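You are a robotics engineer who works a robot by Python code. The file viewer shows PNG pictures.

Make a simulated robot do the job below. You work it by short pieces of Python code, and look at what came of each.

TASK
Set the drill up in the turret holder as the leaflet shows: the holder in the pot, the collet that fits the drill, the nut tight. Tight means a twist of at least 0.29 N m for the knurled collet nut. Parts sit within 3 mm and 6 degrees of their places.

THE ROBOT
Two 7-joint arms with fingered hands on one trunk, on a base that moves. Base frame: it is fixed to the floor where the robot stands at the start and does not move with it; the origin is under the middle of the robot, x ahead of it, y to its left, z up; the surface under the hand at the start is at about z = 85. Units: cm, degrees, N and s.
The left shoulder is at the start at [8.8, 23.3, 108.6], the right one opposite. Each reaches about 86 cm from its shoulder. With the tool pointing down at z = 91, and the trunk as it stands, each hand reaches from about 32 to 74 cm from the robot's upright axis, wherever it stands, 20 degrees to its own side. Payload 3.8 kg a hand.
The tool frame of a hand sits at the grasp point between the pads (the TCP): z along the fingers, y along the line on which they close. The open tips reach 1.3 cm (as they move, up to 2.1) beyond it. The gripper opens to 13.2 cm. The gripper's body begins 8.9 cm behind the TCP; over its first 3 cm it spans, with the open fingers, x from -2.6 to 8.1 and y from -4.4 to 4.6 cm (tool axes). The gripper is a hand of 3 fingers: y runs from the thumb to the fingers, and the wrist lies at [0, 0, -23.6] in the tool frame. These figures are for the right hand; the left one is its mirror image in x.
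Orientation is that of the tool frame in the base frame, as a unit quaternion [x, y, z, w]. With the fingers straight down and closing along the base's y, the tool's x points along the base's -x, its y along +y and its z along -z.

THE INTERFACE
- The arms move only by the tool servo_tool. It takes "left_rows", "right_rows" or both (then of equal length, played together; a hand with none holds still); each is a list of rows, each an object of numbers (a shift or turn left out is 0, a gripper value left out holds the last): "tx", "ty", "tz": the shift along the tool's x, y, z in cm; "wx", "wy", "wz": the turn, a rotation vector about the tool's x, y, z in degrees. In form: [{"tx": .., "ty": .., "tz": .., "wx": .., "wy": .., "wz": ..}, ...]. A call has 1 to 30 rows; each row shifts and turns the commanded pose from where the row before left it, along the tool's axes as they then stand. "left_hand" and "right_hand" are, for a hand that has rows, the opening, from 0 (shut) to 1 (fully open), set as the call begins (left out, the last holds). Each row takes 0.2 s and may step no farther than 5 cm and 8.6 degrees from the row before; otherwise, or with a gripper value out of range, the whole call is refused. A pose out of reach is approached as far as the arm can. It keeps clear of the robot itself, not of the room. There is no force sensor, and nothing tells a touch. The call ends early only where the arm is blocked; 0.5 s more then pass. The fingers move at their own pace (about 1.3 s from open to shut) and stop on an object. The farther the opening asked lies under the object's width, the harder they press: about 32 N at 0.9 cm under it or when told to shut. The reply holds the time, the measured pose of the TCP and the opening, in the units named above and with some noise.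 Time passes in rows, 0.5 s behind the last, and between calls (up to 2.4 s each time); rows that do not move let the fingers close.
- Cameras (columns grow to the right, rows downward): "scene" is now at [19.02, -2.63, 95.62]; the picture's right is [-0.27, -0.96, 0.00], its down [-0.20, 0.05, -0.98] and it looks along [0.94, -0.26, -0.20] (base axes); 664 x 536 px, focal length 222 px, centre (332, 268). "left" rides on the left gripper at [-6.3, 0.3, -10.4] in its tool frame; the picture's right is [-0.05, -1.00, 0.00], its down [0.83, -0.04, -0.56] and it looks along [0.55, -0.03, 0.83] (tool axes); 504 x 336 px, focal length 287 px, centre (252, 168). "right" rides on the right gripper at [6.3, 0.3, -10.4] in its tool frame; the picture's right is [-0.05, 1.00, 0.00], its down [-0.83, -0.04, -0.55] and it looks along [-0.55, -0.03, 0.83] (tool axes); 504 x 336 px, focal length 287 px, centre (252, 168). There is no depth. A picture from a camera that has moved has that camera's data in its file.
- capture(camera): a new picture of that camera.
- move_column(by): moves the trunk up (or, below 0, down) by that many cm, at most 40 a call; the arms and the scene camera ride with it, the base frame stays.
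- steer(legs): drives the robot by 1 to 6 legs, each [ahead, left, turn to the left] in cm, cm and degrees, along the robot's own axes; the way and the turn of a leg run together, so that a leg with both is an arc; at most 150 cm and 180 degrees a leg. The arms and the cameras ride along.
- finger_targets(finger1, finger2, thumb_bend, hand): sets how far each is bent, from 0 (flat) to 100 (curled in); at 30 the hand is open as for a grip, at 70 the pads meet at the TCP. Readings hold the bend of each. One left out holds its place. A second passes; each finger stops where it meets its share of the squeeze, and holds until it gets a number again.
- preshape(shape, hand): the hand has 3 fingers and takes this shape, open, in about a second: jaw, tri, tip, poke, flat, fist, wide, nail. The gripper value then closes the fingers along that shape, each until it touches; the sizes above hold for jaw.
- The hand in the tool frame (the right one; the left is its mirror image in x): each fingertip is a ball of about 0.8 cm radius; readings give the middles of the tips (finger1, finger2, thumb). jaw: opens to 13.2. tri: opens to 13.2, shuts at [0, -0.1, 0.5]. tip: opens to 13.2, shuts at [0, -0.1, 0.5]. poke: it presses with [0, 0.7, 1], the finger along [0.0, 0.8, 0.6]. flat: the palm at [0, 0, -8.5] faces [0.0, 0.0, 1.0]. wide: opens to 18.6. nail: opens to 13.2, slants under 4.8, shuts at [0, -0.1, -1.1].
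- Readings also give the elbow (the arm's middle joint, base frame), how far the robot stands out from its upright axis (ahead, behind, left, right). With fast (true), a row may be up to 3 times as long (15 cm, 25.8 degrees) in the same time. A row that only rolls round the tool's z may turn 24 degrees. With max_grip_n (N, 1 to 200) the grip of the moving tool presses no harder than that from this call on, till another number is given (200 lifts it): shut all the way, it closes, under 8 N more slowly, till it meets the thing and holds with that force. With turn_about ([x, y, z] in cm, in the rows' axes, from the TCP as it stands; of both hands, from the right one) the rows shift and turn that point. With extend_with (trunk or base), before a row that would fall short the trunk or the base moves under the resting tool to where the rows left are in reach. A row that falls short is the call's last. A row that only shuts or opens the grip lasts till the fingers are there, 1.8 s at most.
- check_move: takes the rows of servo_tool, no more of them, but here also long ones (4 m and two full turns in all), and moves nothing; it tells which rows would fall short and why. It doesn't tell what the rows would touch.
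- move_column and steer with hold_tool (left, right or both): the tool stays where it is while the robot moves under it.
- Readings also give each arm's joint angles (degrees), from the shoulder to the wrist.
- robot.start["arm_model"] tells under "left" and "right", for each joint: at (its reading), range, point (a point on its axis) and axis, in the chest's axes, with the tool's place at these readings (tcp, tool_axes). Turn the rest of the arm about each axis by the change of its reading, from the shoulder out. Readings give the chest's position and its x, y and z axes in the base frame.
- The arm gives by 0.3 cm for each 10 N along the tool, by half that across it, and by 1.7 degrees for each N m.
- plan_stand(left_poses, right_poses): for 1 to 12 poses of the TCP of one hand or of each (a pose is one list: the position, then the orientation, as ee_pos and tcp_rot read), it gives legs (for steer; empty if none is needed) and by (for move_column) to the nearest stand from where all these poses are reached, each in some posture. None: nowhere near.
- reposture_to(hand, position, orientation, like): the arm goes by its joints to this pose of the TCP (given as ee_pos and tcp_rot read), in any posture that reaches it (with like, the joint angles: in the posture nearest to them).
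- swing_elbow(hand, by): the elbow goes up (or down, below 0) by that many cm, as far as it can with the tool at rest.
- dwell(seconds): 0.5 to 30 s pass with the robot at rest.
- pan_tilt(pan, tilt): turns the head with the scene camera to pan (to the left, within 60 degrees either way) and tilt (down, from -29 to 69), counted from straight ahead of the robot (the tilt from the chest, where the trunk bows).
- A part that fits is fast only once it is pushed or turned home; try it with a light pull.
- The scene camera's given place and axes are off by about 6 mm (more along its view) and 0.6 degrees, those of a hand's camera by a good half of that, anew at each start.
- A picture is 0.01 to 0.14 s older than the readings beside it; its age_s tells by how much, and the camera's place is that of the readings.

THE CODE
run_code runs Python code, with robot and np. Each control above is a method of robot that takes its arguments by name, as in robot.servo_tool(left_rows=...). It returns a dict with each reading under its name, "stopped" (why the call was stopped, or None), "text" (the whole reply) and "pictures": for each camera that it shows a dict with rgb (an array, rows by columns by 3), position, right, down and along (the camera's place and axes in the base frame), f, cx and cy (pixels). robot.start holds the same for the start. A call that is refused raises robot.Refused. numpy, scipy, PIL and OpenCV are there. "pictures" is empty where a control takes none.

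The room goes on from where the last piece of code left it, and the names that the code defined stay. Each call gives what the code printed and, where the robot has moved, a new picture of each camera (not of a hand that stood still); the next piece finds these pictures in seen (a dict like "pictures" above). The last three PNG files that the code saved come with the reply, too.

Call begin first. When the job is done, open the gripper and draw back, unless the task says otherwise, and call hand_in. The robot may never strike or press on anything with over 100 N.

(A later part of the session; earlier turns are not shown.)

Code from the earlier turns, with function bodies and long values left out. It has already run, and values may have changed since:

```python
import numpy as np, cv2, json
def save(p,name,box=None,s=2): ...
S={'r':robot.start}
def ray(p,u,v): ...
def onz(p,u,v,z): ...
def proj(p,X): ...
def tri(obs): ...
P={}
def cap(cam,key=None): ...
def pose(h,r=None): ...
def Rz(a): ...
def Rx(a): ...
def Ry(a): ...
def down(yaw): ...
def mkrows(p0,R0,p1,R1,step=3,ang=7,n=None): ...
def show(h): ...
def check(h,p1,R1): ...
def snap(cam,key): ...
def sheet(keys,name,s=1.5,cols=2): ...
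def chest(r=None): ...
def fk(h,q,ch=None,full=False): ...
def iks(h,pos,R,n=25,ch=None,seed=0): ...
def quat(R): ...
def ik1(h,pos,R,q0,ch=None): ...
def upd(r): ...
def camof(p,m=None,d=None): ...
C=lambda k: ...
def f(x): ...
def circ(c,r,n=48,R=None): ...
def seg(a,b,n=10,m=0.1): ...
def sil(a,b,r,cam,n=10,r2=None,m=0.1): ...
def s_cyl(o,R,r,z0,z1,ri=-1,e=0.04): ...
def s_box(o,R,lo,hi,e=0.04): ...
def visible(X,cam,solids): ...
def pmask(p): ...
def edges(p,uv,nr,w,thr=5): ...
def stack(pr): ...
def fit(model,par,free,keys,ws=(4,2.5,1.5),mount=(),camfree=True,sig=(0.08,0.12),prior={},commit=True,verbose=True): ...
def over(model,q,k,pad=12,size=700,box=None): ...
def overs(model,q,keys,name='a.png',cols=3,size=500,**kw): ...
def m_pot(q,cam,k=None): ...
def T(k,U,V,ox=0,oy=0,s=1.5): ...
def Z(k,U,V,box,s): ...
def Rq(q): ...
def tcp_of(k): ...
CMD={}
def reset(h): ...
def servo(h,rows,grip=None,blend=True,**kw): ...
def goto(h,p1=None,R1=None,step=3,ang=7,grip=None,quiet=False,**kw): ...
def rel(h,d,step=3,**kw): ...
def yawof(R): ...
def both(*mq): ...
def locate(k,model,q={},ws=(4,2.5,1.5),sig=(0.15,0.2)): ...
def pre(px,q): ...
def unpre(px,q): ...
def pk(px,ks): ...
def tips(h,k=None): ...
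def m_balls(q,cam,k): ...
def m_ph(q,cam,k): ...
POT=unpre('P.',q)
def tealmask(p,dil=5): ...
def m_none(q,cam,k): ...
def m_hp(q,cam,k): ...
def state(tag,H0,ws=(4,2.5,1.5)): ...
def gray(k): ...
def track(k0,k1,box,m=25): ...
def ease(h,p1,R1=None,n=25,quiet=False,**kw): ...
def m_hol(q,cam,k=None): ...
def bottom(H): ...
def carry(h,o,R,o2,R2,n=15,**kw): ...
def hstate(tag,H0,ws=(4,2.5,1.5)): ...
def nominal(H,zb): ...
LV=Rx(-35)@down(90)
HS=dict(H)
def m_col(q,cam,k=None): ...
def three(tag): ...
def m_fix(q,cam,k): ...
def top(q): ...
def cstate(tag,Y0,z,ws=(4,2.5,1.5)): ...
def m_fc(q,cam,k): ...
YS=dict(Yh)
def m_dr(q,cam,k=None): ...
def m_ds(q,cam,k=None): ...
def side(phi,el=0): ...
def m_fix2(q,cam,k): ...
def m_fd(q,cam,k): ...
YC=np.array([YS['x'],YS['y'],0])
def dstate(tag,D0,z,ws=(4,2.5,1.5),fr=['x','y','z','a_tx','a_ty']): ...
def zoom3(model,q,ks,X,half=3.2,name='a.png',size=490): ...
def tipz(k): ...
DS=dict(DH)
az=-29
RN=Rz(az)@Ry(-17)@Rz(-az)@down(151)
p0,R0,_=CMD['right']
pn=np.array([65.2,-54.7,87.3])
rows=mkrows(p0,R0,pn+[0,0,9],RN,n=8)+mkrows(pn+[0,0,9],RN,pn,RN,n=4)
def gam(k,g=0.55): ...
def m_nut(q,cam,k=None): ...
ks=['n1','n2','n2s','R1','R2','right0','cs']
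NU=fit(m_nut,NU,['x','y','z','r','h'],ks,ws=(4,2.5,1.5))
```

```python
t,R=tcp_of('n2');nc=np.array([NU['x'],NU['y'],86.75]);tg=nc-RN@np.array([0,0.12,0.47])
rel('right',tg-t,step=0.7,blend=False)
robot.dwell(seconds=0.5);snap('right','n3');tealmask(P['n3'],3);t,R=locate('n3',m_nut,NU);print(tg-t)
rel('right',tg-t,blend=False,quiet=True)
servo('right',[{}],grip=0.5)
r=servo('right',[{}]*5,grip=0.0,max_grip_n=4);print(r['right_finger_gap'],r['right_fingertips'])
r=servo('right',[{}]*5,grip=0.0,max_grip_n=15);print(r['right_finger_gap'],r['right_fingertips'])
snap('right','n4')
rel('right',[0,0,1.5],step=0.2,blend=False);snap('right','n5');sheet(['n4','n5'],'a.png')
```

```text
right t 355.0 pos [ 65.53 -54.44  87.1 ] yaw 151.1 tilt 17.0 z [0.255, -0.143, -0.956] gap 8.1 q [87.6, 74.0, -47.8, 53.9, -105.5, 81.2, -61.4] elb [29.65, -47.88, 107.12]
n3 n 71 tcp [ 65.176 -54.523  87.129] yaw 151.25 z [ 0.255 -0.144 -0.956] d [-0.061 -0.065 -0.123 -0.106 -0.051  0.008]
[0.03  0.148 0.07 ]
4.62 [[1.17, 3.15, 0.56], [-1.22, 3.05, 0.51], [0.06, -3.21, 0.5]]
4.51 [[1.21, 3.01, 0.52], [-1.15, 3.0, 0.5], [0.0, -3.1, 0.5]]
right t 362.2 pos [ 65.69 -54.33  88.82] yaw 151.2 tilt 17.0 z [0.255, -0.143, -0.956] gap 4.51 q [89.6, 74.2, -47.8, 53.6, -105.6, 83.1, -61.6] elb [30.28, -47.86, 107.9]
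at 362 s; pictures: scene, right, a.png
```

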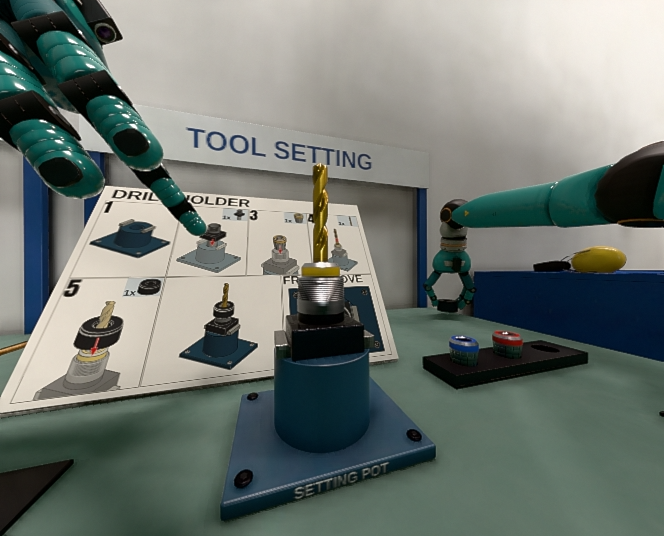

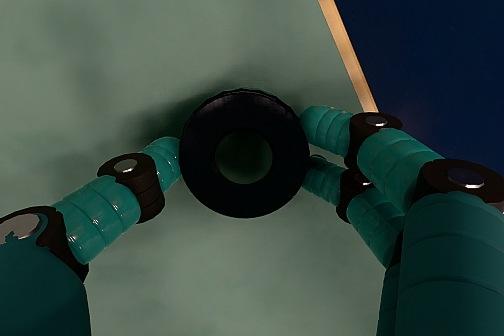

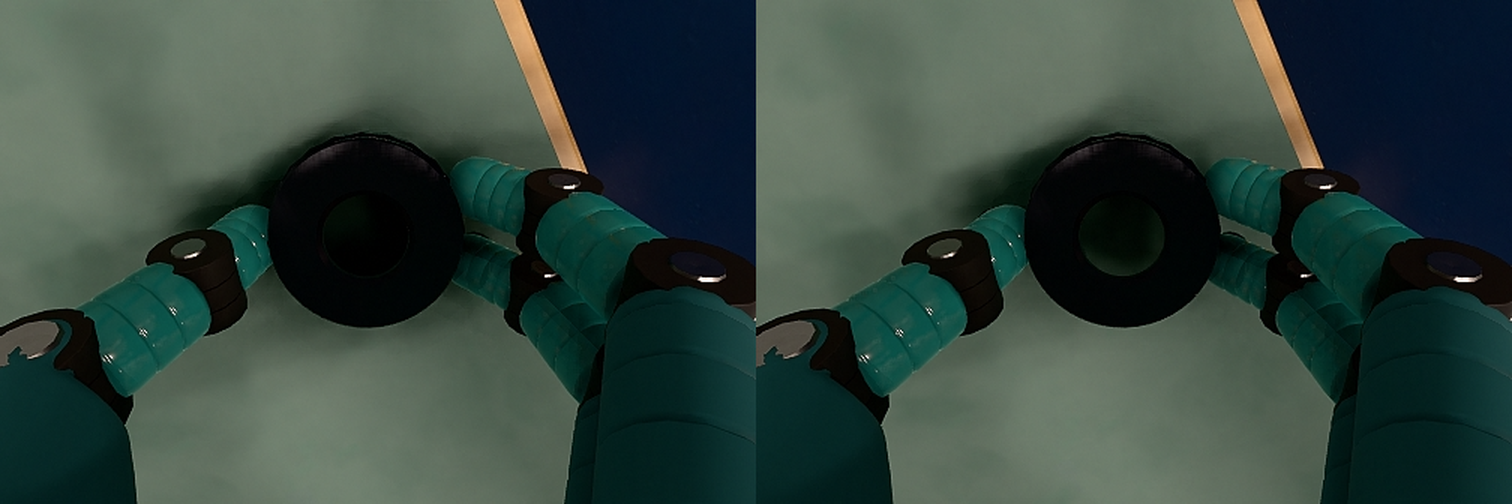

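```python
z0=CMD['right'][0][2]-1.5
rel('right',[0,0,2],step=0.5,quiet=True,blend=False)
ease('right',[51,-41,z0+3],n=20,blend=False)
rel('right',[0,0,-2.5],step=0.5,blend=False)
snap('right','n6');print(np.abs(gray('n6')-gray('n5'))[90:220,170:320].mean())
rel('right',[0,0,-0.55],step=0.1,blend=False)
servo('right',[{}]*3,grip=0.0,max_grip_n=2);servo('right',[{}],grip=0.45);servo('right',[{}],grip=0.62)
rel('right',[0,0,5],step=1)
snap('right','n7')
goto('right',[51,-41,93],down(151));goto('right',[51,-41,93],down(240))
robot.dwell(seconds=0.5);snap('right','n8');snap('scene','n8s')
for k in ['n7','n8']: tealmask(P[k],3)
N2=dict(NU);N2.update(x=51-0.05,y=-41-0.15)
N2=fit(m_nut,N2,['x','y','z','r','h'],['n7','n8','n8s'],ws=(8,5,2.5,1.5));overs(m_nut,N2,['n7','n8','n8s'],size=450,pad=6)
print(tcp_of('n8')[0],CMD['right'][0])
```

```text
right t 367.5 pos [ 51.04 -41.04  90.28] yaw 151.1 tilt 16.9 z [0.253, -0.143, -0.957] gap 4.51 q [74.8, 96.3, -42.0, 111.9, -96.9, 84.2, -22.3] elb [19.89, -53.53, 112.08]
right t 368.8 pos [ 50.88 -40.98  87.88] yaw 151.0 tilt 16.9 z [0.253, -0.143, -0.957] gap 4.51 q [72.2, 95.7, -43.1, 112.5, -99.1, 81.2, -21.3] elb [19.76, -53.81, 111.37]
10.394102
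right t 370.3 pos [ 50.91 -40.98  87.18] yaw 151.1 tilt 17.0 z [0.255, -0.143, -0.956] gap 4.51 q [71.8, 95.3, -43.4, 112.6, -99.8, 80.7, -20.8] elb [19.72, -53.82, 111.05]
right t 374.7 pos [ 50.97 -40.96  92.37] yaw 151.2 tilt 17.0 z [0.255, -0.143, -0.956] gap 8.04 q [76.3, 96.4, -40.2, 111.3, -95.4, 87.1, -23.1] elb [19.55, -53.36, 112.64]
right t 375.8 pos [ 50.92 -40.93  92.91] yaw 151.3 tilt 0.2 z [0.002, 0.001, -1.0] gap 8.04 q [83.5, 88.6, -42.9, 93.8, -84.6, 100.2, -33.2] elb [23.72, -52.04, 110.82]
right t 378.7 pos [ 51.   -40.9   93.01] yaw -120.2 tilt 0.2 z [-0.002, 0.003, -1.0] gap 8.04 q [81.7, 87.4, -39.8, 93.2, -85.6, 101.8, -121.9] elb [23.73, -52.1, 110.36]
x=50.857(0.060) y=-41.125(0.061) z=87.907(0.105) r=2.477(0.017) h=2.991(0.059)
med res [(78, 0.29), (77, 0.33), (91, 0.24)]
[ 50.865 -40.962  93.094] [ 51.    -40.984  93.002]
at 379 s; pictures: scene, right, a.png
```

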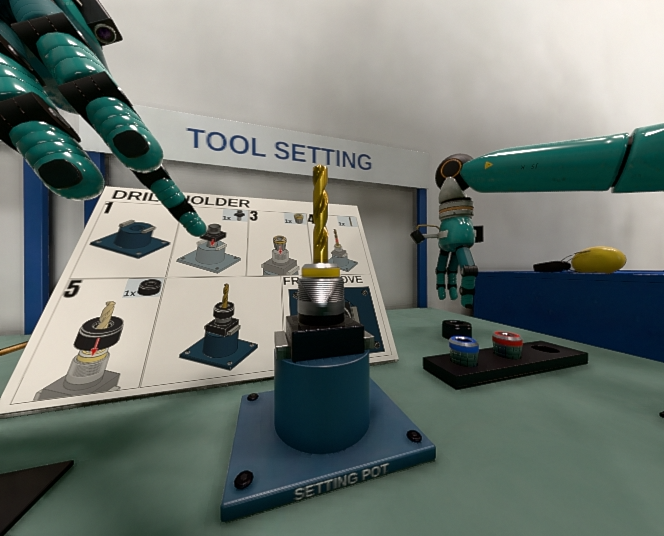

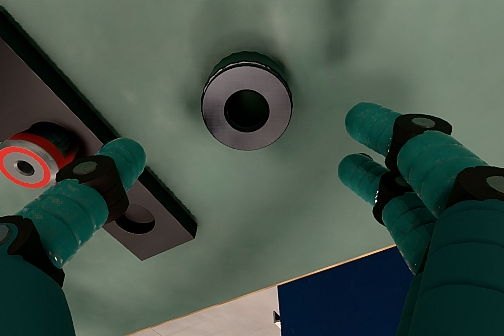

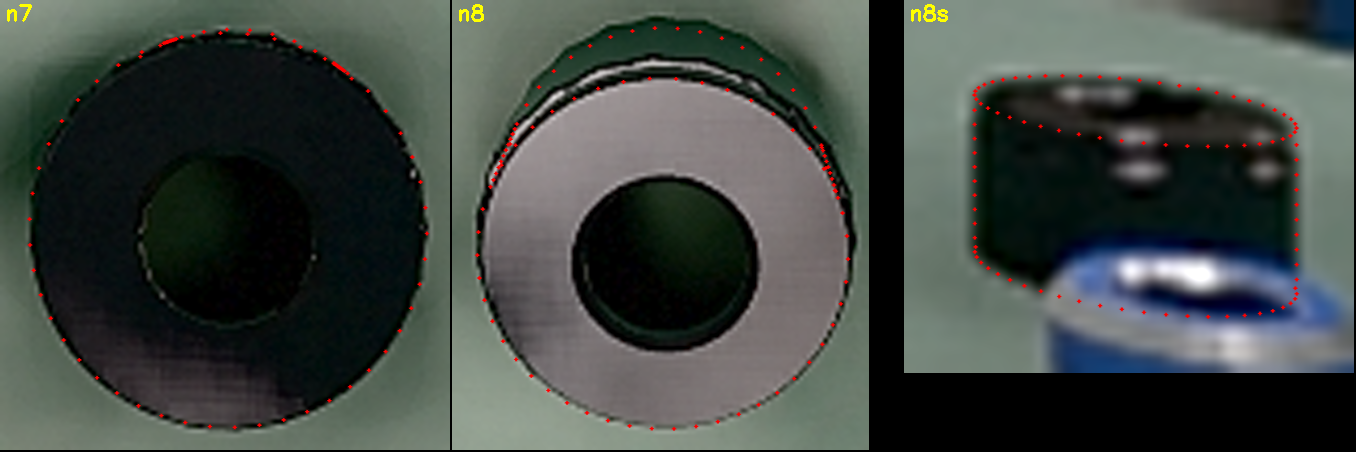

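```python
def m_nut(q,cam,k=None):
    o=np.array([q['x'],q['y'],q['z']]);R=Rq(q);W=lambda *v:o+R@np.array(v,float)   # o = top centre
    steep=(cam[2]-o[2])>0.6*np.linalg.norm(cam[:2]-o[:2]);kk=P[k].setdefault('steepn',steep) if k else steep
    pr=[circ(o,q['rt'],48,R),circ(W(0,0,-q['h']+0.05),q['r'],48,R),sil(W(0,0,-0.55),W(0,0,-q['h']),q['r'],cam,12)]
    if kk: pr.append(circ(o,q['ri'],24,R))
    return pr,[s_cyl(o,R,q['r'],-q['h'],-0.5,2.0),s_cyl(o,R,q['rt'],-0.6,0,q['ri'])]
N2.update(rt=2.42,ri=1.22,r=2.52,h=2.8,z=87.8)
N2=fit(m_nut,N2,['x','y','z','r','rt','ri'],['n7','n8','n8s'],ws=(2.5,1.5),prior={'z':(87.8,0.05)})
t,R=tcp_of('n8');tg=np.array([N2['x'],N2['y'],87.52])-down(240)@np.array([0,0.12,0])
rel('right',tg-t+[0,0,0.0],step=0.8,blend=False)
robot.dwell(seconds=0.5);snap('right','n9');tealmask(P['n9'],3);t,R=locate('n9',m_nut,N2,ws=(6,4,2.5,1.5));print(tg-t)
overs(both((m_nut,N2),(m_balls,None)),{'balls':tips('right','n9')},['n9'],size=1000,pad=15)
```

```text
x=50.861(0.059) y=-41.120(0.060) z=87.802(0.045) r=2.509(0.014) rt=2.473(0.012) ri=1.256(0.012)
med res [(82, 0.2), (100, 0.26), (97, 0.15)]
right t 380.9 pos [ 50.86 -41.09  87.48] yaw -120.5 tilt 0.3 z [-0.0, 0.004, -1.0] gap 8.04 q [76.5, 87.6, -43.2, 95.2, -87.2, 93.6, -121.7] elb [23.44, -52.15, 109.16]
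n9 n 91 tcp [ 50.704 -41.018  87.596] yaw -120.30 z [-0.     0.001 -1.   ] d [ 0.034  0.056  0.111 -0.022 -0.    -0.001]
[ 0.053 -0.042 -0.076]
at 381 s; pictures: scene, right, a.png
```

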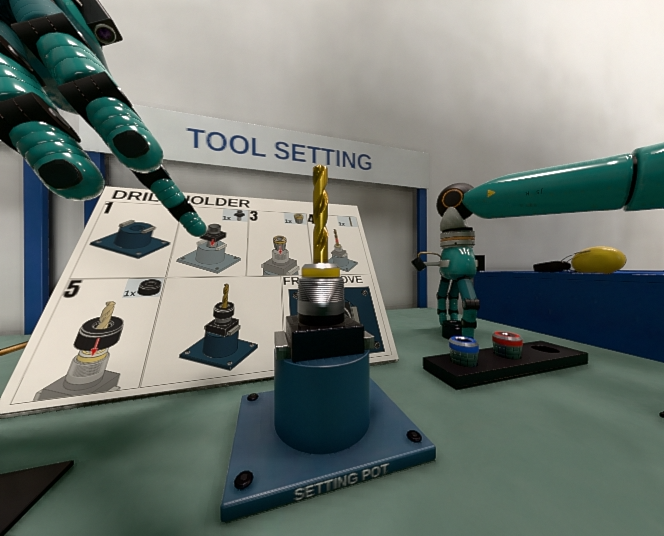

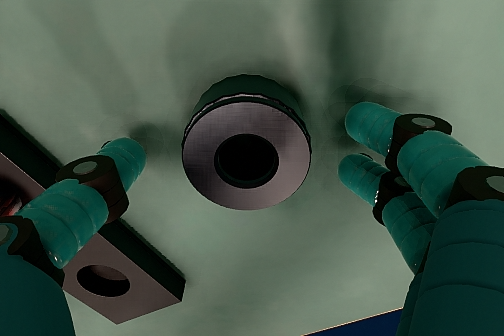

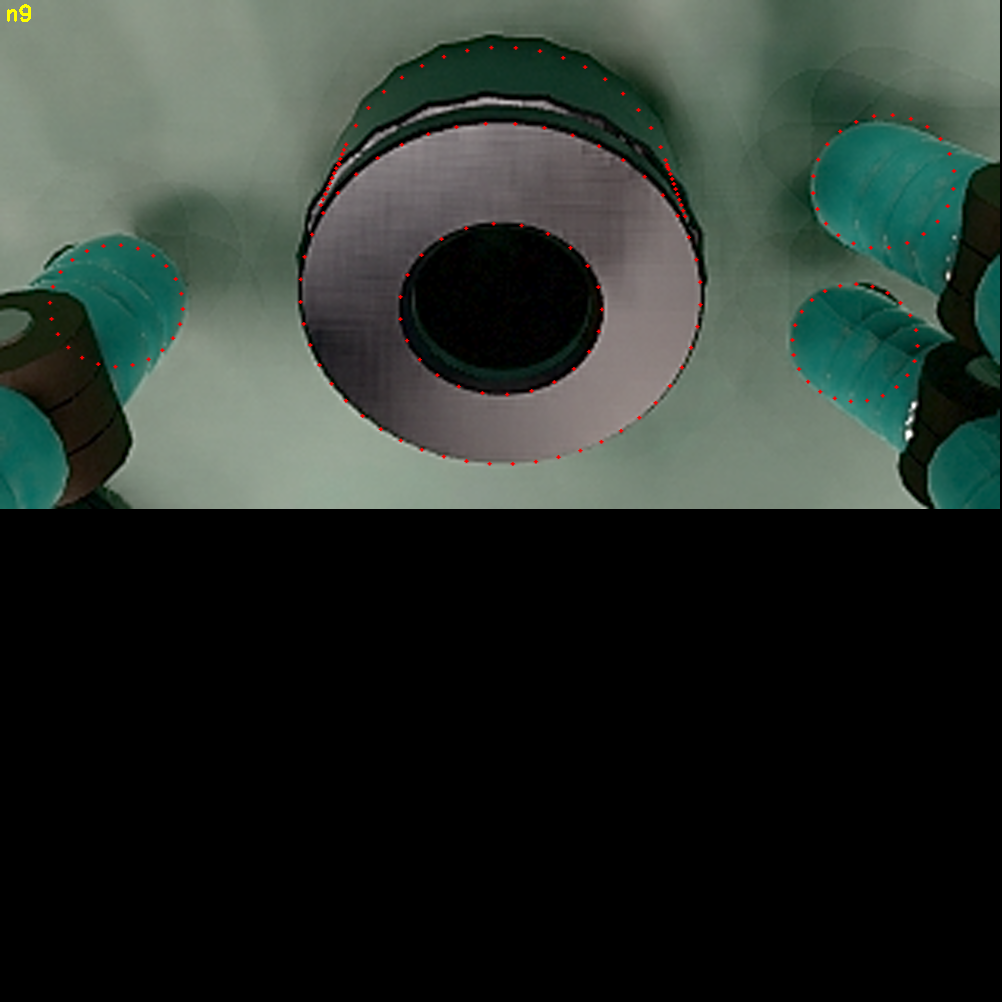

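```python
N2['r']=2.6
rel('right',tg-t,blend=False,quiet=True)
servo('right',[{}],grip=0.5)
r=servo('right',[{}]*5,grip=0.0,max_grip_n=4);print(r['right_finger_gap'],r['right_fingertips'])
r=servo('right',[{}]*5,grip=0.0,max_grip_n=15);print(r['right_finger_gap'],r['right_fingertips'])
snap('right','n10');NB=(205,125,290,198)
rel('right',[0,0,1.5],step=0.2,blend=False);snap('right','n11');print(track('n10','n11',NB))
ease('right',[48,-38,104],down(240),n=18)
p0,R0,_=CMD['right']
rows=mkrows(p0,R0,np.array([40,-22,111.3]),down(280),n=8)+mkrows(np.array([40,-22,111.3]),down(280),YC+[0,0,111.3],down(325),n=8)+mkrows(YC+[0,0,111.3],down(325),YC+[0,0,99.3],down(325),n=8)
print(robot.check_move(right_rows=rows)['text'])
```

```text
4.6 [[1.2, 3.16, 0.48], [-1.23, 3.13, 0.55], [0.0, -3.17, 0.46]]
4.45 [[1.2, 3.16, 0.48], [-1.22, 2.99, 0.51], [0.01, -3.03, 0.43]]
right t 388.2 pos [ 50.85 -41.05  88.94] yaw -120.5 tilt 0.3 z [-0.0, 0.004, -1.0] gap 4.46 q [78.0, 87.8, -42.6, 94.9, -86.6, 95.5, -121.7] elb [23.4, -52.34, 109.59]
[ 0.18 -0.    0.69]
right t 392.1 pos [ 47.98 -37.98 103.94] yaw -120.5 tilt 0.3 z [-0.0, 0.004, -1.0] gap 4.47 q [102.2, 90.6, -48.0, 95.5, -76.0, 111.9, -115.1] elb [23.61, -51.27, 115.89]
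every row is in reach
right fingertips at the last pose, as now bent (base frame): [[37.6, -6.0, 98.7], [39.5, -7.5, 98.7], [35.0, -11.7, 98.9]]
at 392 s; pictures: scene, right
```

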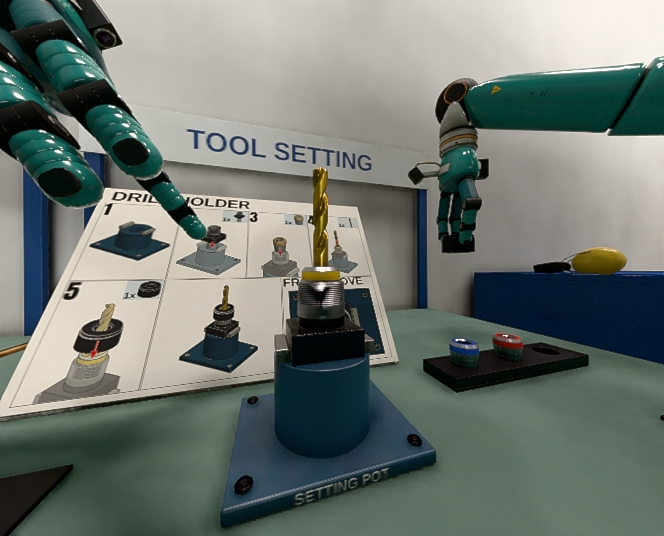

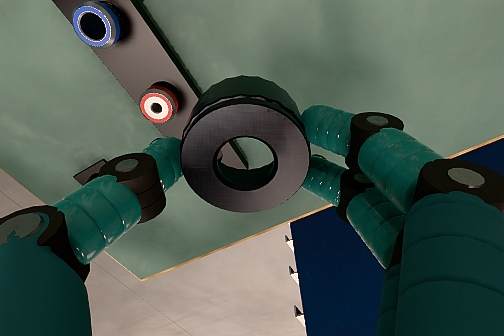

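```python
goto('left',[36.7,3.5,102],LV,step=1)
ease('right',[41,-22,111.3],down(280),n=18)
ease('right',YC+[0,0,111.3]-down(325)@np.array([0,0.12,0]),down(325),n=20)
def m_fix3(q,cam,k):
    a,b=m_fd(DS,cam,k);return a,b
def m_fn(q,cam,k):
    a,b=m_nut(q,cam,k);c,d=m_fix3(q,cam,k);return a+c,b+d
DS.update(a_tx=0,a_ty=0,x=YS['x'],y=YS['y'])
def nstate(tag,N0,z,ws=(5,3,2,1.5),fr=['x','y','z','a_tx','a_ty'],verbose=False):
    ks=three(tag);q=dict(N0);q.update(x=YS['x'],y=YS['y'],z=z,a_tx=0,a_ty=0)
    q=fit(m_fn,q,fr,ks,ws=ws,sig=(0.12,0.2),verbose=verbose)
    t,R=tcp_of(ks[0])
    print(tag,top(q)-YC,round(q['a_tx'],2),round(q['a_ty'],2),'tcp',t-YC,'nut in hand',R.T@(top(q)-t),'cmd',CMD['right'][0]-YC,S['r']['right_finger_gap']);S['ks']=ks
    return q
NH=nstate('n12',N2,111.55,fr=['x','y','z','a_tx','a_ty','r','h'],verbose=True);zoom3(m_fn,NH,S['ks'],top(NH)-[0,0,2],half=4.5)
```

```text
left t 393.1 pos [ 36.68   3.46 101.92] yaw 90.2 tilt 35.1 z [0.004, -0.575, -0.818] gap 13.22 q [129.7, 79.8, -76.2, 130.9, -57.9, 55.3, 78.1] elb [28.96, 46.12, 120.05]
right t 397.0 pos [ 40.87 -21.92 111.18] yaw -79.9 tilt 0.3 z [-0.004, 0.001, -1.0] gap 4.26 q [138.9, 80.9, -69.7, 107.5, -56.2, 110.7, -124.8] elb [27.64, -45.67, 122.89]
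right t 401.3 pos [ 36.79  -9.49 111.35] yaw -35.0 tilt 0.3 z [-0.003, 0.003, -1.0] gap 4.28 q [139.6, 62.0, -62.9, 109.3, -53.3, 107.0, -147.4] elb [33.44, -37.16, 124.41]
x=36.769(0.017) y=-9.380(0.017) z=111.676(0.028) a_tx=1.230(0.261) a_ty=1.621(0.244) r=2.545(0.009) h=2.850(0.025)
med res [(505, 0.34), (481, 0.35), (452, 0.37)]
n12 [  0.016  -0.066 111.676] 1.23 1.62 tcp [ -0.023  -0.181 111.279] nut in hand [ 0.036  0.117 -0.397] cmd [ -0.052  -0.111 111.308] 4.28
at 401 s; pictures: scene, right, left, a.png
```

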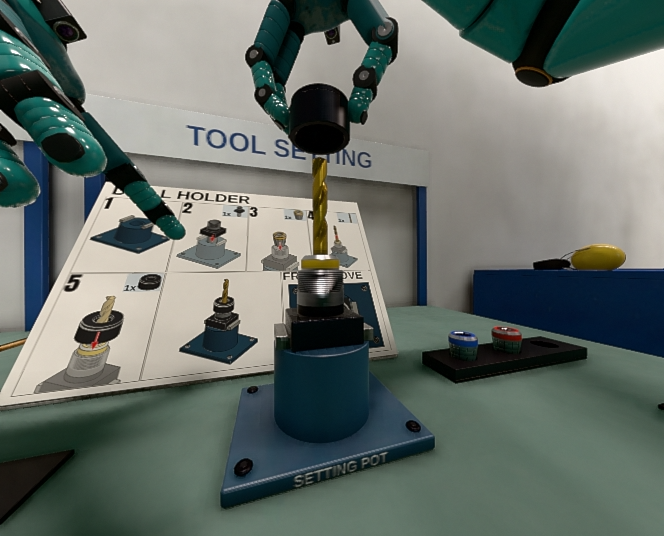

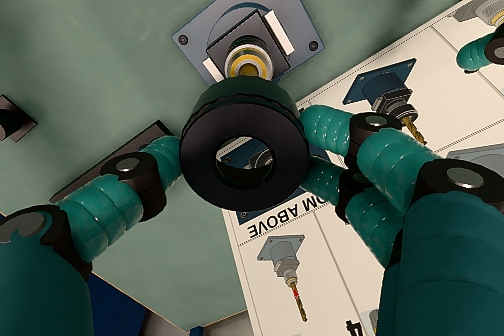

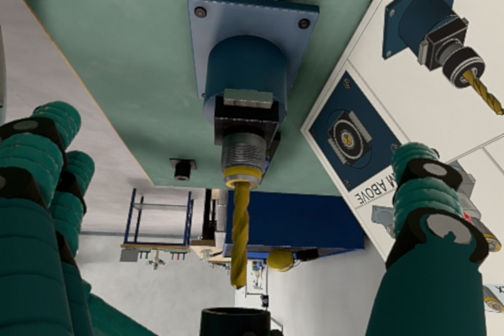

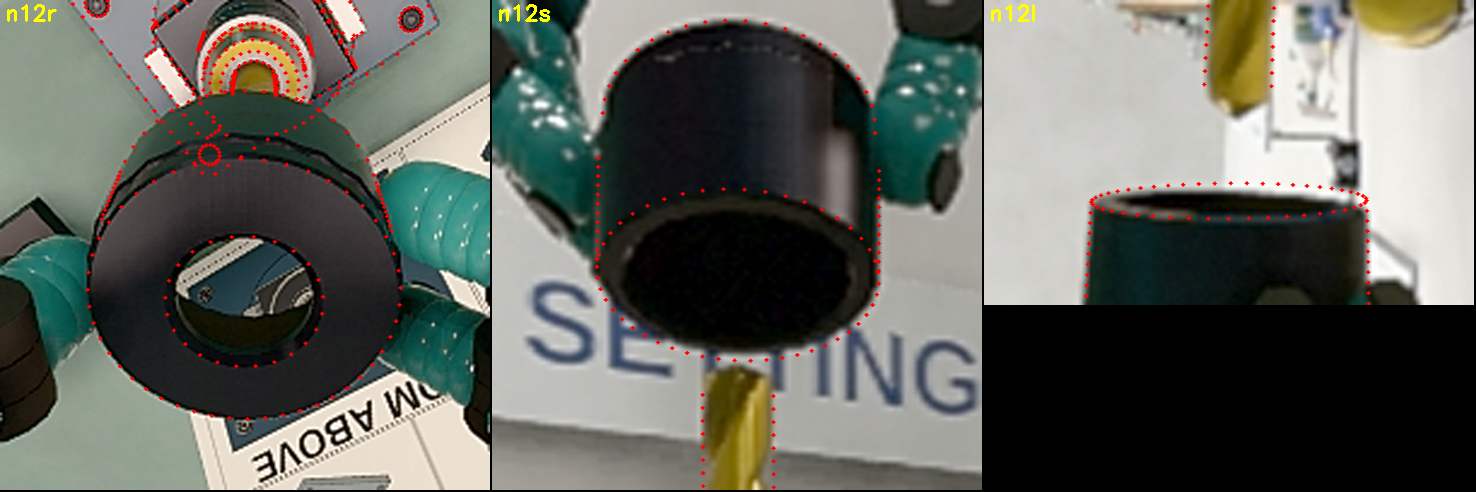

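```python
rel('right',[0,0.04,-4.5],step=0.3,blend=False)
snap('right','n13');print(track('n12r','n13',NB))
rel('right',[0,0,-4.7],step=0.3,blend=False)
NH=nstate('n14',NH,102.45,fr=['x','y','z','a_tx','a_ty','r','h'],verbose=True);zoom3(m_fn,NH,S['ks'],top(NH)-[0,0,2],half=4.5)
```

```text
right t 404.9 pos [ 36.64  -9.3  106.83] yaw -35.0 tilt 0.3 z [-0.003, 0.003, -1.0] gap 4.28 q [135.2, 62.9, -64.6, 115.9, -56.9, 101.6, -145.7] elb [33.79, -37.96, 122.69]
[-0.05  0.01  0.27]
right t 408.4 pos [ 36.67  -9.36 102.11] yaw -35.0 tilt 0.3 z [-0.003, 0.003, -1.0] gap 4.28 q [130.0, 63.2, -65.7, 121.3, -61.7, 97.4, -144.0] elb [34.75, -38.77, 120.6]
x=36.572(0.013) y=-9.238(0.014) z=102.625(0.017) a_tx=1.074(0.306) a_ty=-1.306(0.308) r=2.520(0.012) h=2.896(0.019)
med res [(350, 0.36), (447, 0.34), (418, 0.36)]
n14 [ -0.182   0.076 102.625] 1.07 -1.31 tcp [ -0.245  -0.035 102.212] nut in hand [ 0.012  0.127 -0.413] cmd [ -0.052  -0.071 102.108] 4.28
at 408 s; pictures: scene, right, a.png
```

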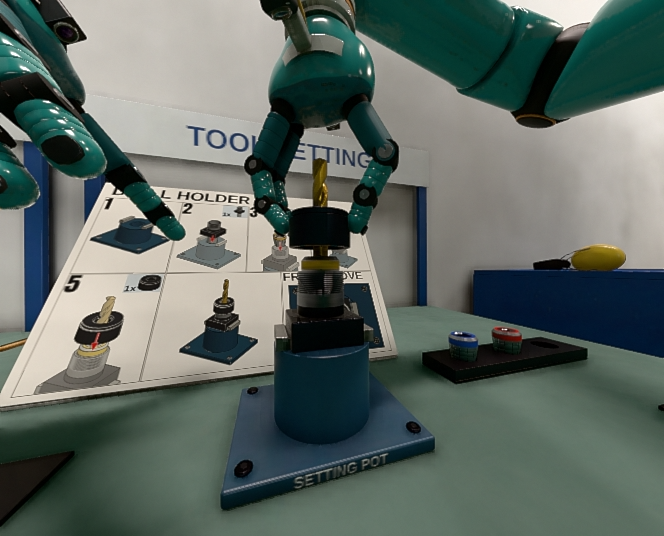

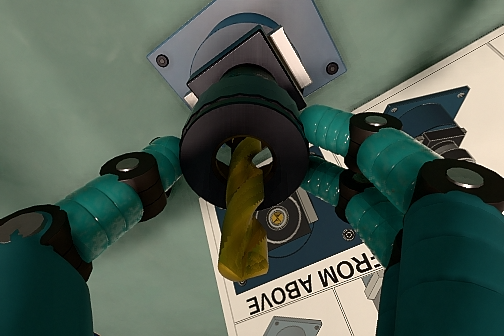

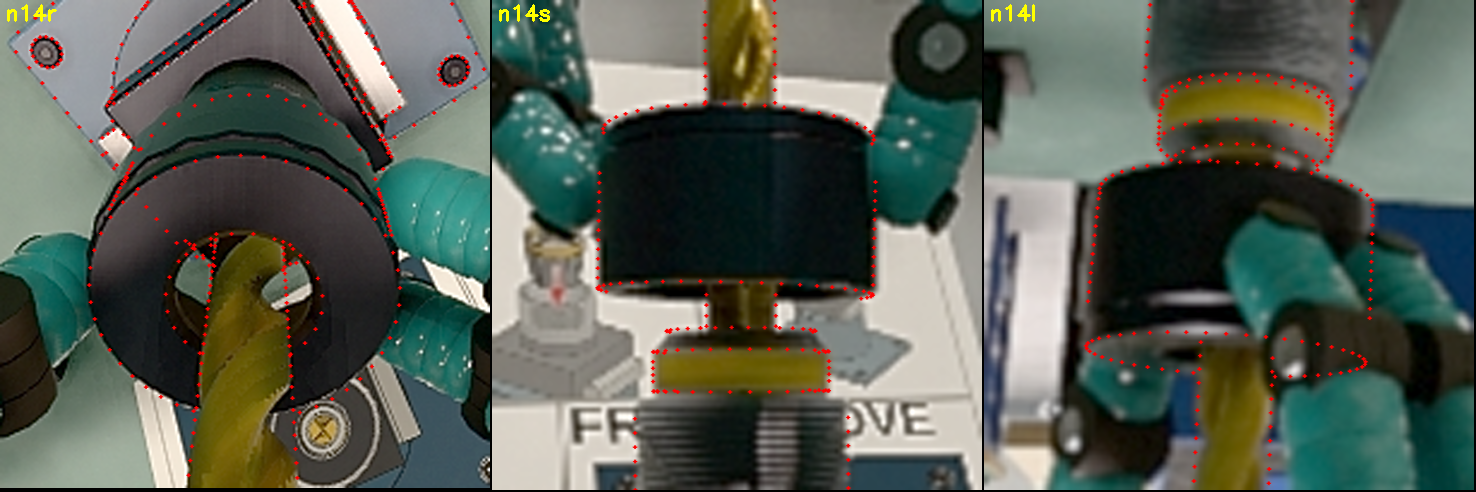

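```python
carry('right',top(NH),Rx(1.1),YC+[0,0,101.05],np.eye(3),n=14,blend=False)
NH=nstate('n15',NH,101.05)
e=top(NH)-YC+Rq(NH)@[0,0,-2.0]-[0,0,0]
rel('right',[-e[0]*0.8,-e[1]*0.8,-0.15],step=0.08,blend=False,quiet=True)
NH=nstate('n16',NH,100.9)
zoom3(m_fn,NH,S['ks'],top(NH)-[0,0,2],half=4.5)
```

```text
right t 411.3 pos [ 36.78  -9.49 100.62] yaw -34.9 tilt 0.9 z [-0.001, -0.016, -1.0] gap 4.28 q [129.1, 62.8, -67.4, 122.3, -63.6, 96.6, -143.9] elb [35.1, -38.85, 120.01]
n15 [  0.069  -0.126 101.034] -0.39 1.41 tcp [  0.028  -0.244 100.661] nut in hand [ 0.031  0.115 -0.375] cmd [  0.13   -0.156 100.536] 4.28
n16 [  0.127  -0.048 100.792] -0.11 1.63 tcp [  0.094  -0.184 100.385] nut in hand [ 0.047  0.124 -0.41 ] cmd [  0.114  -0.045 100.386] 4.28
at 412 s; pictures: scene, right, a.png
```

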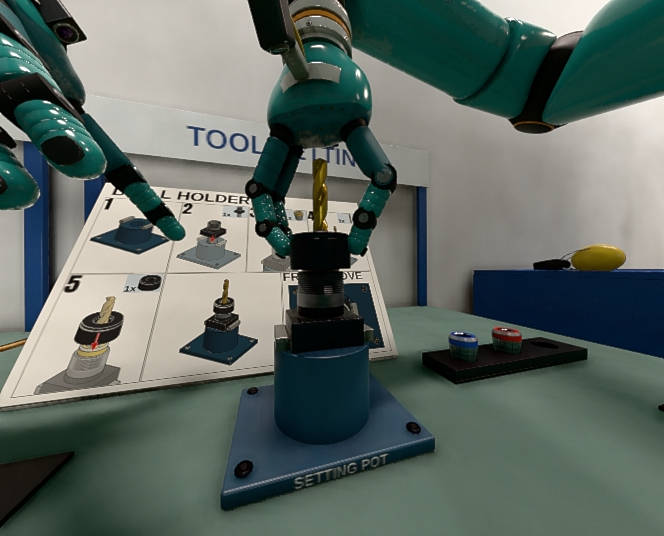

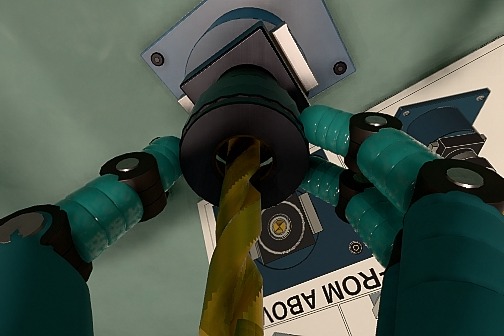

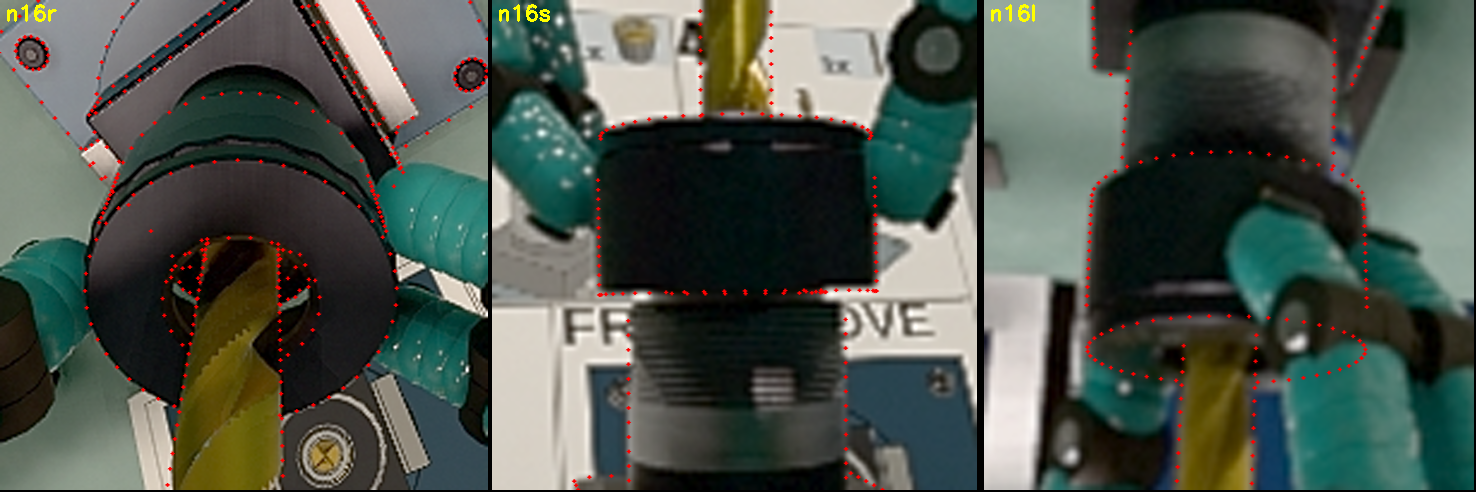

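```python
carry('right',top(NH),Ry(1.3),YC+[0.0,0,100.75],np.eye(3),n=8,blend=False,quiet=True)
NH=nstate('n17',NH,100.75)
for i in range(5):
    z=NH['z'];rel('right',[0,0,-0.17],step=0.05,blend=False,quiet=True)
    NH=nstate('n18%d'%i,NH,z-0.12,ws=(3,2,1.5))
    if NH['z']-CMD['right'][0][2]>0.41+0.22: break
zoom3(m_fn,NH,S['ks'],top(NH)-[0,0,2],half=4.5)
```

```text
n17 [ -0.058   0.128 100.755] -1.51 -2.15 tcp [ -0.054   0.047 100.336] nut in hand [ 0.038  0.063 -0.42 ] cmd [ -0.004   0.003 100.344] 4.27
n180 [ -0.137   0.109 100.673] -1.32 -2.09 tcp [ -0.13    0.005 100.205] nut in hand [ 0.052  0.08  -0.469] cmd [ -0.004   0.003 100.174] 4.27
n181 [ -0.072   0.169 100.534] -0.99 -0.31 tcp [ -0.113   0.017 100.169] nut in hand [ 0.044  0.147 -0.367] cmd [ -0.004   0.003 100.004] 4.27
n182 [ -0.046   0.182 100.453] -1.43 -0.81 tcp [ -0.112  -0.014 100.057] nut in hand [ 0.047  0.198 -0.397] cmd [-0.004  0.003 99.834] 4.27
n183 [ -0.048   0.07  100.216] -1.13 -0.79 tcp [-0.088 -0.098 99.806] nut in hand [ 0.052  0.159 -0.412] cmd [-0.004  0.003 99.664] 4.27
n184 [ -0.034   0.068 100.144] -1.36 -0.76 tcp [-0.057 -0.078 99.757] nut in hand [ 0.055  0.131 -0.389] cmd [-0.004  0.003 99.494] 4.27
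at 419 s; pictures: scene, right, a.png
```

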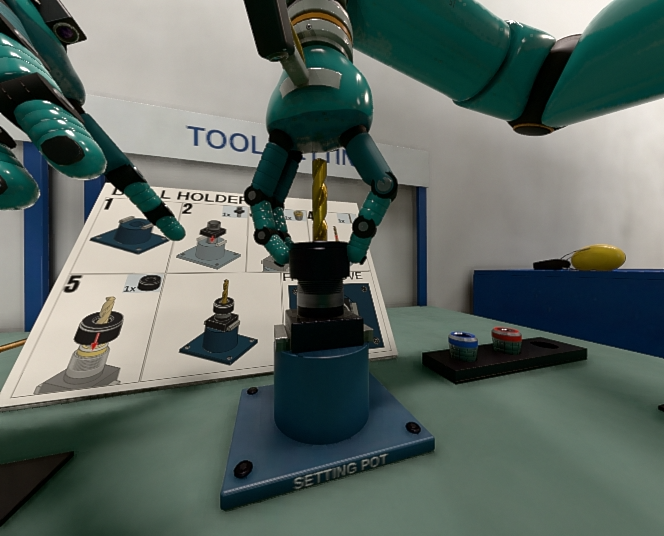

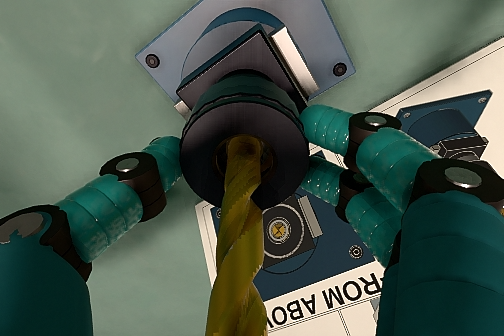

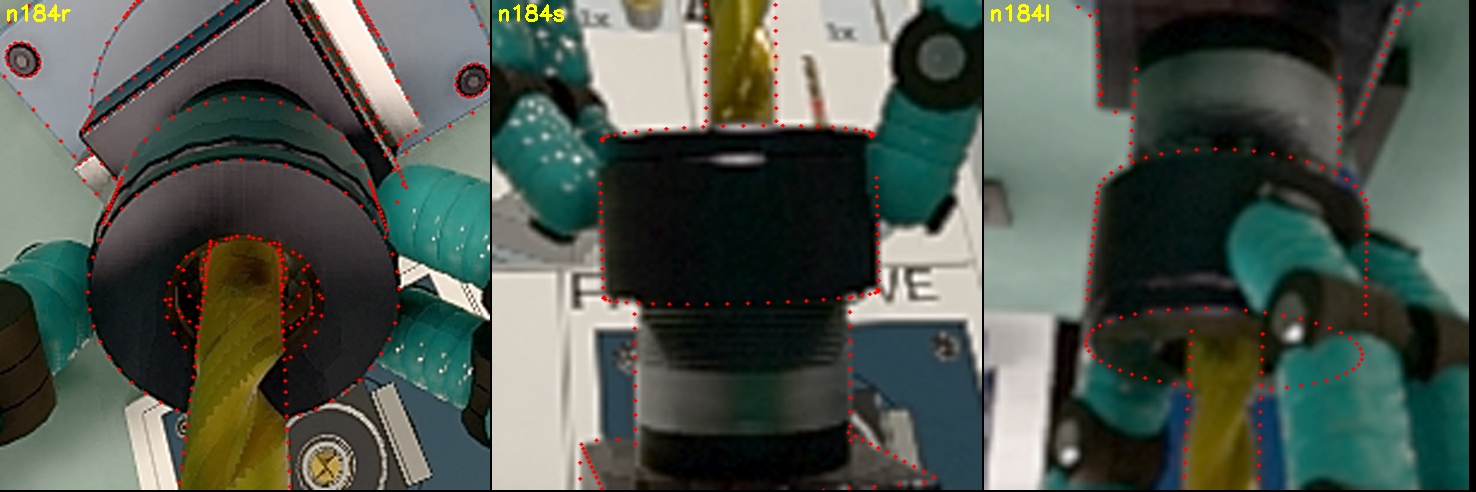

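```python
p0,R0,_=CMD['right'];print(R0[:,2],yawof(R0))
NO=np.array([0.04,0.13,0])
def onaxis(yaw,z,off=(0,0)): return YC+[off[0],off[1],z]-down(yaw)@NO
print(p0,onaxis(325,99.55))
OFFX=[0.08,-0.02]
ease('right',onaxis(325,99.52,OFFX),down(325),n=8,blend=False)
NH=nstate('n19',NH,100.1,ws=(3,2,1.5))
def twist(y0,y1,z0,z1,ang=7.5,**kw):
    n=int(np.ceil(abs(y1-y0)/ang));rows=[];p,R,_=CMD['right']
    for i in range(1,n+1):
        y=y0+(y1-y0)*i/n;p2=onaxis(y,z0+(z1-z0)*i/n,OFFX);R2=down(y)
        rows+=mkrows(p,R,p2,R2,n=1);p,R=p2,R2
    return servo('right',rows,blend=False,**kw)
twist(325,265,99.52,99.50);show('right')
NH=nstate('n20',NH,NH['z'],ws=(3,2,1.5))
twist(265,205,99.50,99.47);show('right')
NH=nstate('n21',NH,NH['z'],ws=(3,2,1.5))
zoom3(m_fn,NH,S['ks'],top(NH)-[0,0,2],half=4.5)
```

```text
[ 0.022 -0.019 -1.   ] -35.01814478854779
[36.749 -9.311 99.494] [36.711 -9.443 99.55 ]
right t 421.0 pos [36.78 -9.38 99.68] yaw -35.0 tilt 0.3 z [0.003, -0.005, -1.0] gap 4.27 q [127.6, 63.1, -67.2, 123.7, -65.0, 95.3, -143.3] elb [34.97, -39.11, 119.38]
n19 [  0.02   -0.027 100.063] 0.27 0.9 tcp [-0.044 -0.215 99.602] nut in hand [ 0.052  0.191 -0.461] cmd [ 0.038 -0.149 99.52 ] 4.27
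right t 423.0 pos [36.75 -9.4  99.62] yaw -95.1 tilt 0.3 z [0.001, -0.004, -1.0] gap 4.31 q [134.5, 64.6, -75.5, 123.9, -62.8, 90.3, -85.4] elb [34.02, -39.35, 121.82]
n20 [ -0.003  -0.064 100.043] 1.02 -0.52 tcp [-0.165 -0.107 99.625] nut in hand [ 0.055  0.158 -0.418] cmd [-0.053 -0.049 99.5  ] 4.31
right t 424.9 pos [36.76 -9.28 99.56] yaw -154.9 tilt 0.1 z [-0.002, -0.0, -1.0] gap 4.36 q [142.2, 65.4, -84.9, 123.6, -60.1, 84.9, -28.5] elb [32.8, -38.48, 124.26]
n21 [ -0.047   0.01  100.058] -0.12 -1.47 tcp [-0.187  0.154 99.618] nut in hand [ 0.065  0.191 -0.44 ] cmd [-0.011  0.081 99.47 ] 4.36
at 425 s; pictures: scene, right, a.png
```

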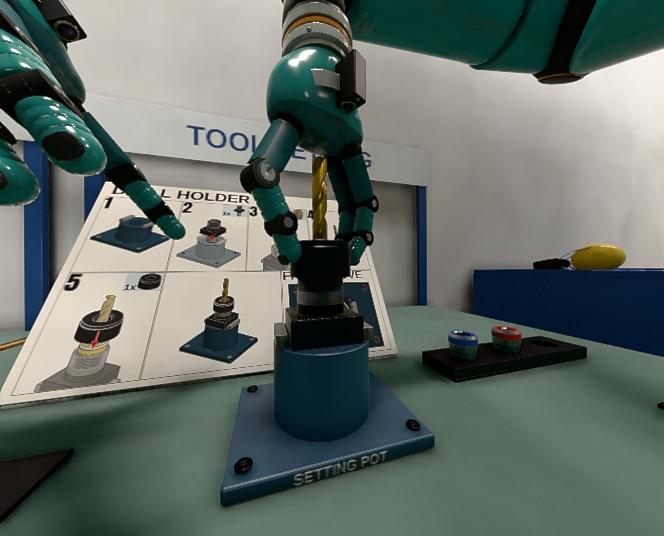

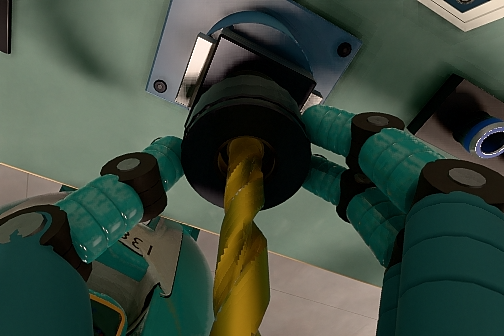

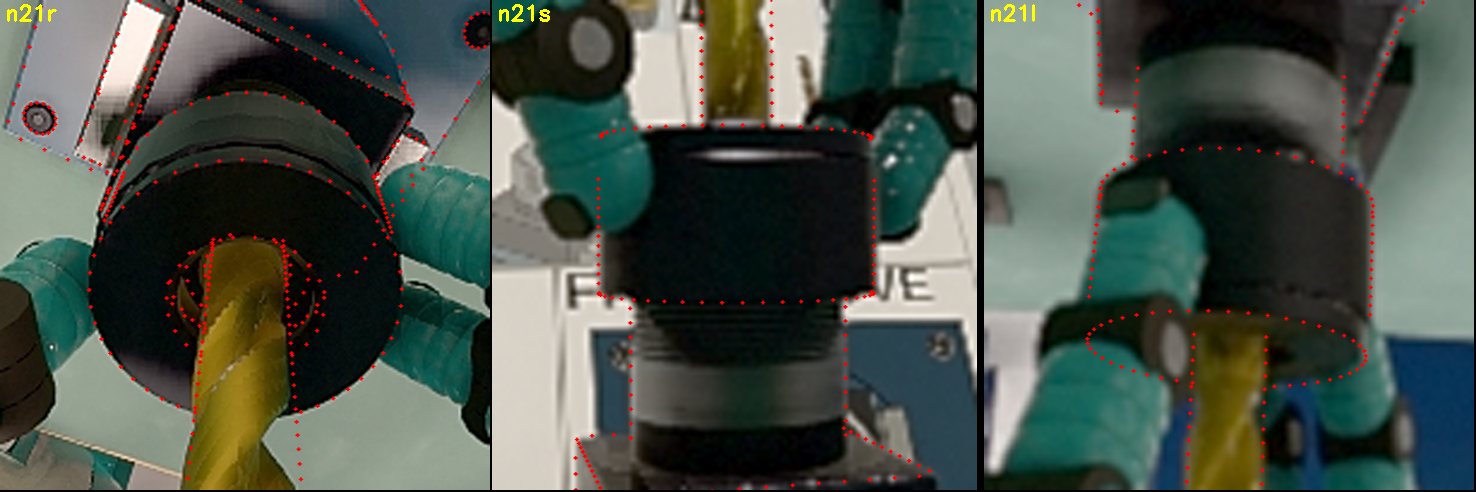

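```python
twist(205,115,99.47,99.40);show('right')
NH=nstate('n22',NH,NH['z'],ws=(3,2,1.5))
twist(115,25,99.40,99.35);show('right')
NH=nstate('n23',NH,NH['z'],ws=(3,2,1.5))
save(P['n23s'],'b.png',(270,120,370,330),5)
def hold_state(tag):
    ks=S['ks'];q=dict(HS);q=fit(lambda q,cam,k:(m_hol(q,cam,k)[0]+m_pot(POT,cam,k)[0],m_fn(NH,cam,k)[1]),q,['x','y','z','a_yaw'],ks,ws=(2.5,1.5),sig=(0.12,0.2),verbose=False,commit=False)
    print('   holder',np.array([q[k] for k in['x','y','z','a_yaw']]))
hold_state('')
```

```text
right t 427.8 pos [36.97 -9.13 99.47] yaw 114.7 tilt 0.3 z [0.004, 0.002, -1.0] gap 4.36 q [152.3, 65.3, -98.1, 123.5, -57.1, 77.6, 57.3] elb [30.38, -37.98, 127.87]
n22 [ -0.016  -0.061 100.011] -0.31 -0.78 tcp [ 0.144  0.138 99.52 ] nut in hand [ 0.115  0.228 -0.491] cmd [ 0.181  0.071 99.4  ] 4.36
right t 430.6 pos [36.98 -9.52 99.54] yaw 25.0 tilt 0.2 z [-0.002, 0.002, -1.0] gap 4.3 q [152.0, 65.8, -97.8, 123.6, -57.0, 78.0, 146.8] elb [30.25, -38.25, 127.77]
n23 [ 0.022 -0.037 99.947] 0.01 1.05 tcp [ 0.163 -0.181 99.518] nut in hand [ 0.068  0.192 -0.428] cmd [ 0.171 -0.121 99.35 ] 4.3
   holder [36.732 -9.312 97.883 -3.207]
at 431 s; pictures: scene, right, b.png
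```

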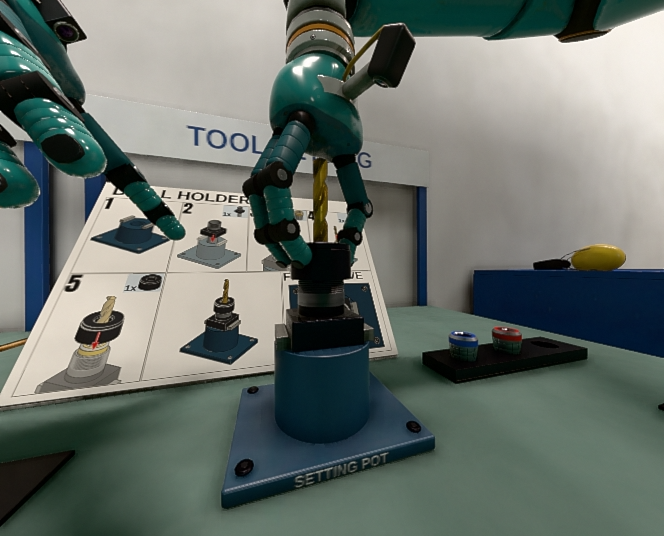

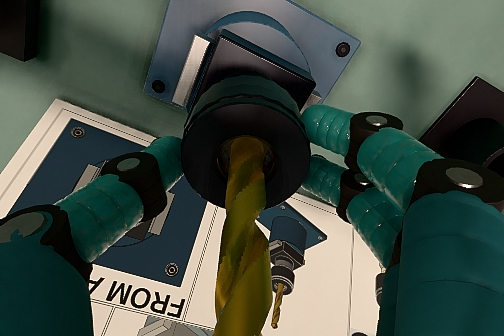

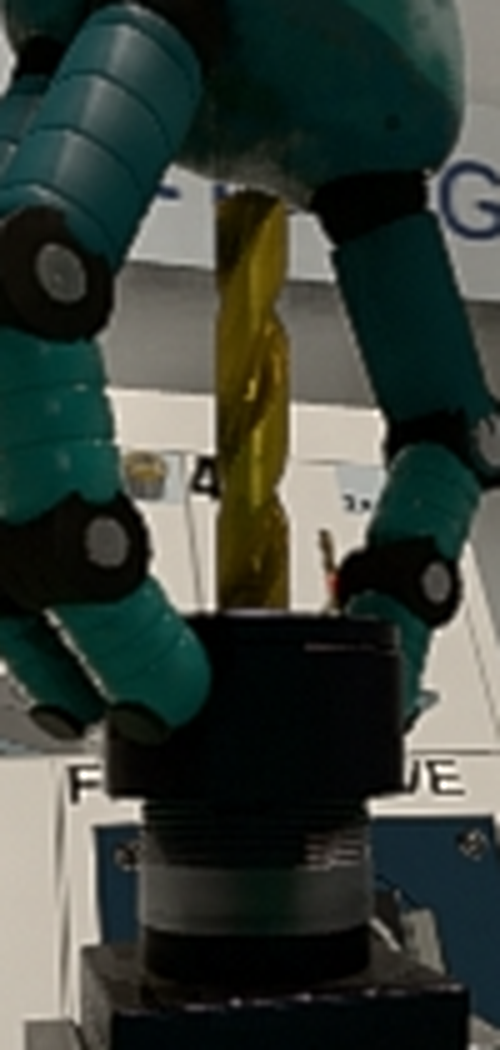

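```python
def flipcrop(k,box,s,name,g=0.7):
    im=(255*(np.asarray(P[k]['rgb'])/255.)**g).astype(np.uint8)[box[1]:box[3],box[0]:box[2]][::-1,::-1]
    save({'rgb':im},name,None,s)
flipcrop('n23l',(170,110,310,336),4.5,'a.png')
rel('right',[0,0,0.33],step=0.08,blend=False,quiet=True)
NH=nstate('n24',NH,NH['z'],ws=(3,2,1.5));hold_state('')
rel('right',[0,0,0.15],step=0.08,blend=False,quiet=True)
NH=nstate('n25',NH,NH['z'],ws=(3,2,1.5));hold_state('')
```

```text
n24 [-0.003 -0.026 99.937] 0.26 0.77 tcp [ 0.115 -0.206 99.626] nut in hand [ 0.033  0.212 -0.312] cmd [ 0.171 -0.121 99.68 ] 4.27
   holder [36.725 -9.397 97.873 -3.453]
n25 [ 0.013 -0.028 99.931] -0.57 1.04 tcp [ 0.118 -0.154 99.641] nut in hand [ 0.044  0.157 -0.291] cmd [ 0.171 -0.121 99.83 ] 4.24
   holder [36.729 -9.399 97.87  -3.225]
at 432 s; pictures: scene, a.png
```

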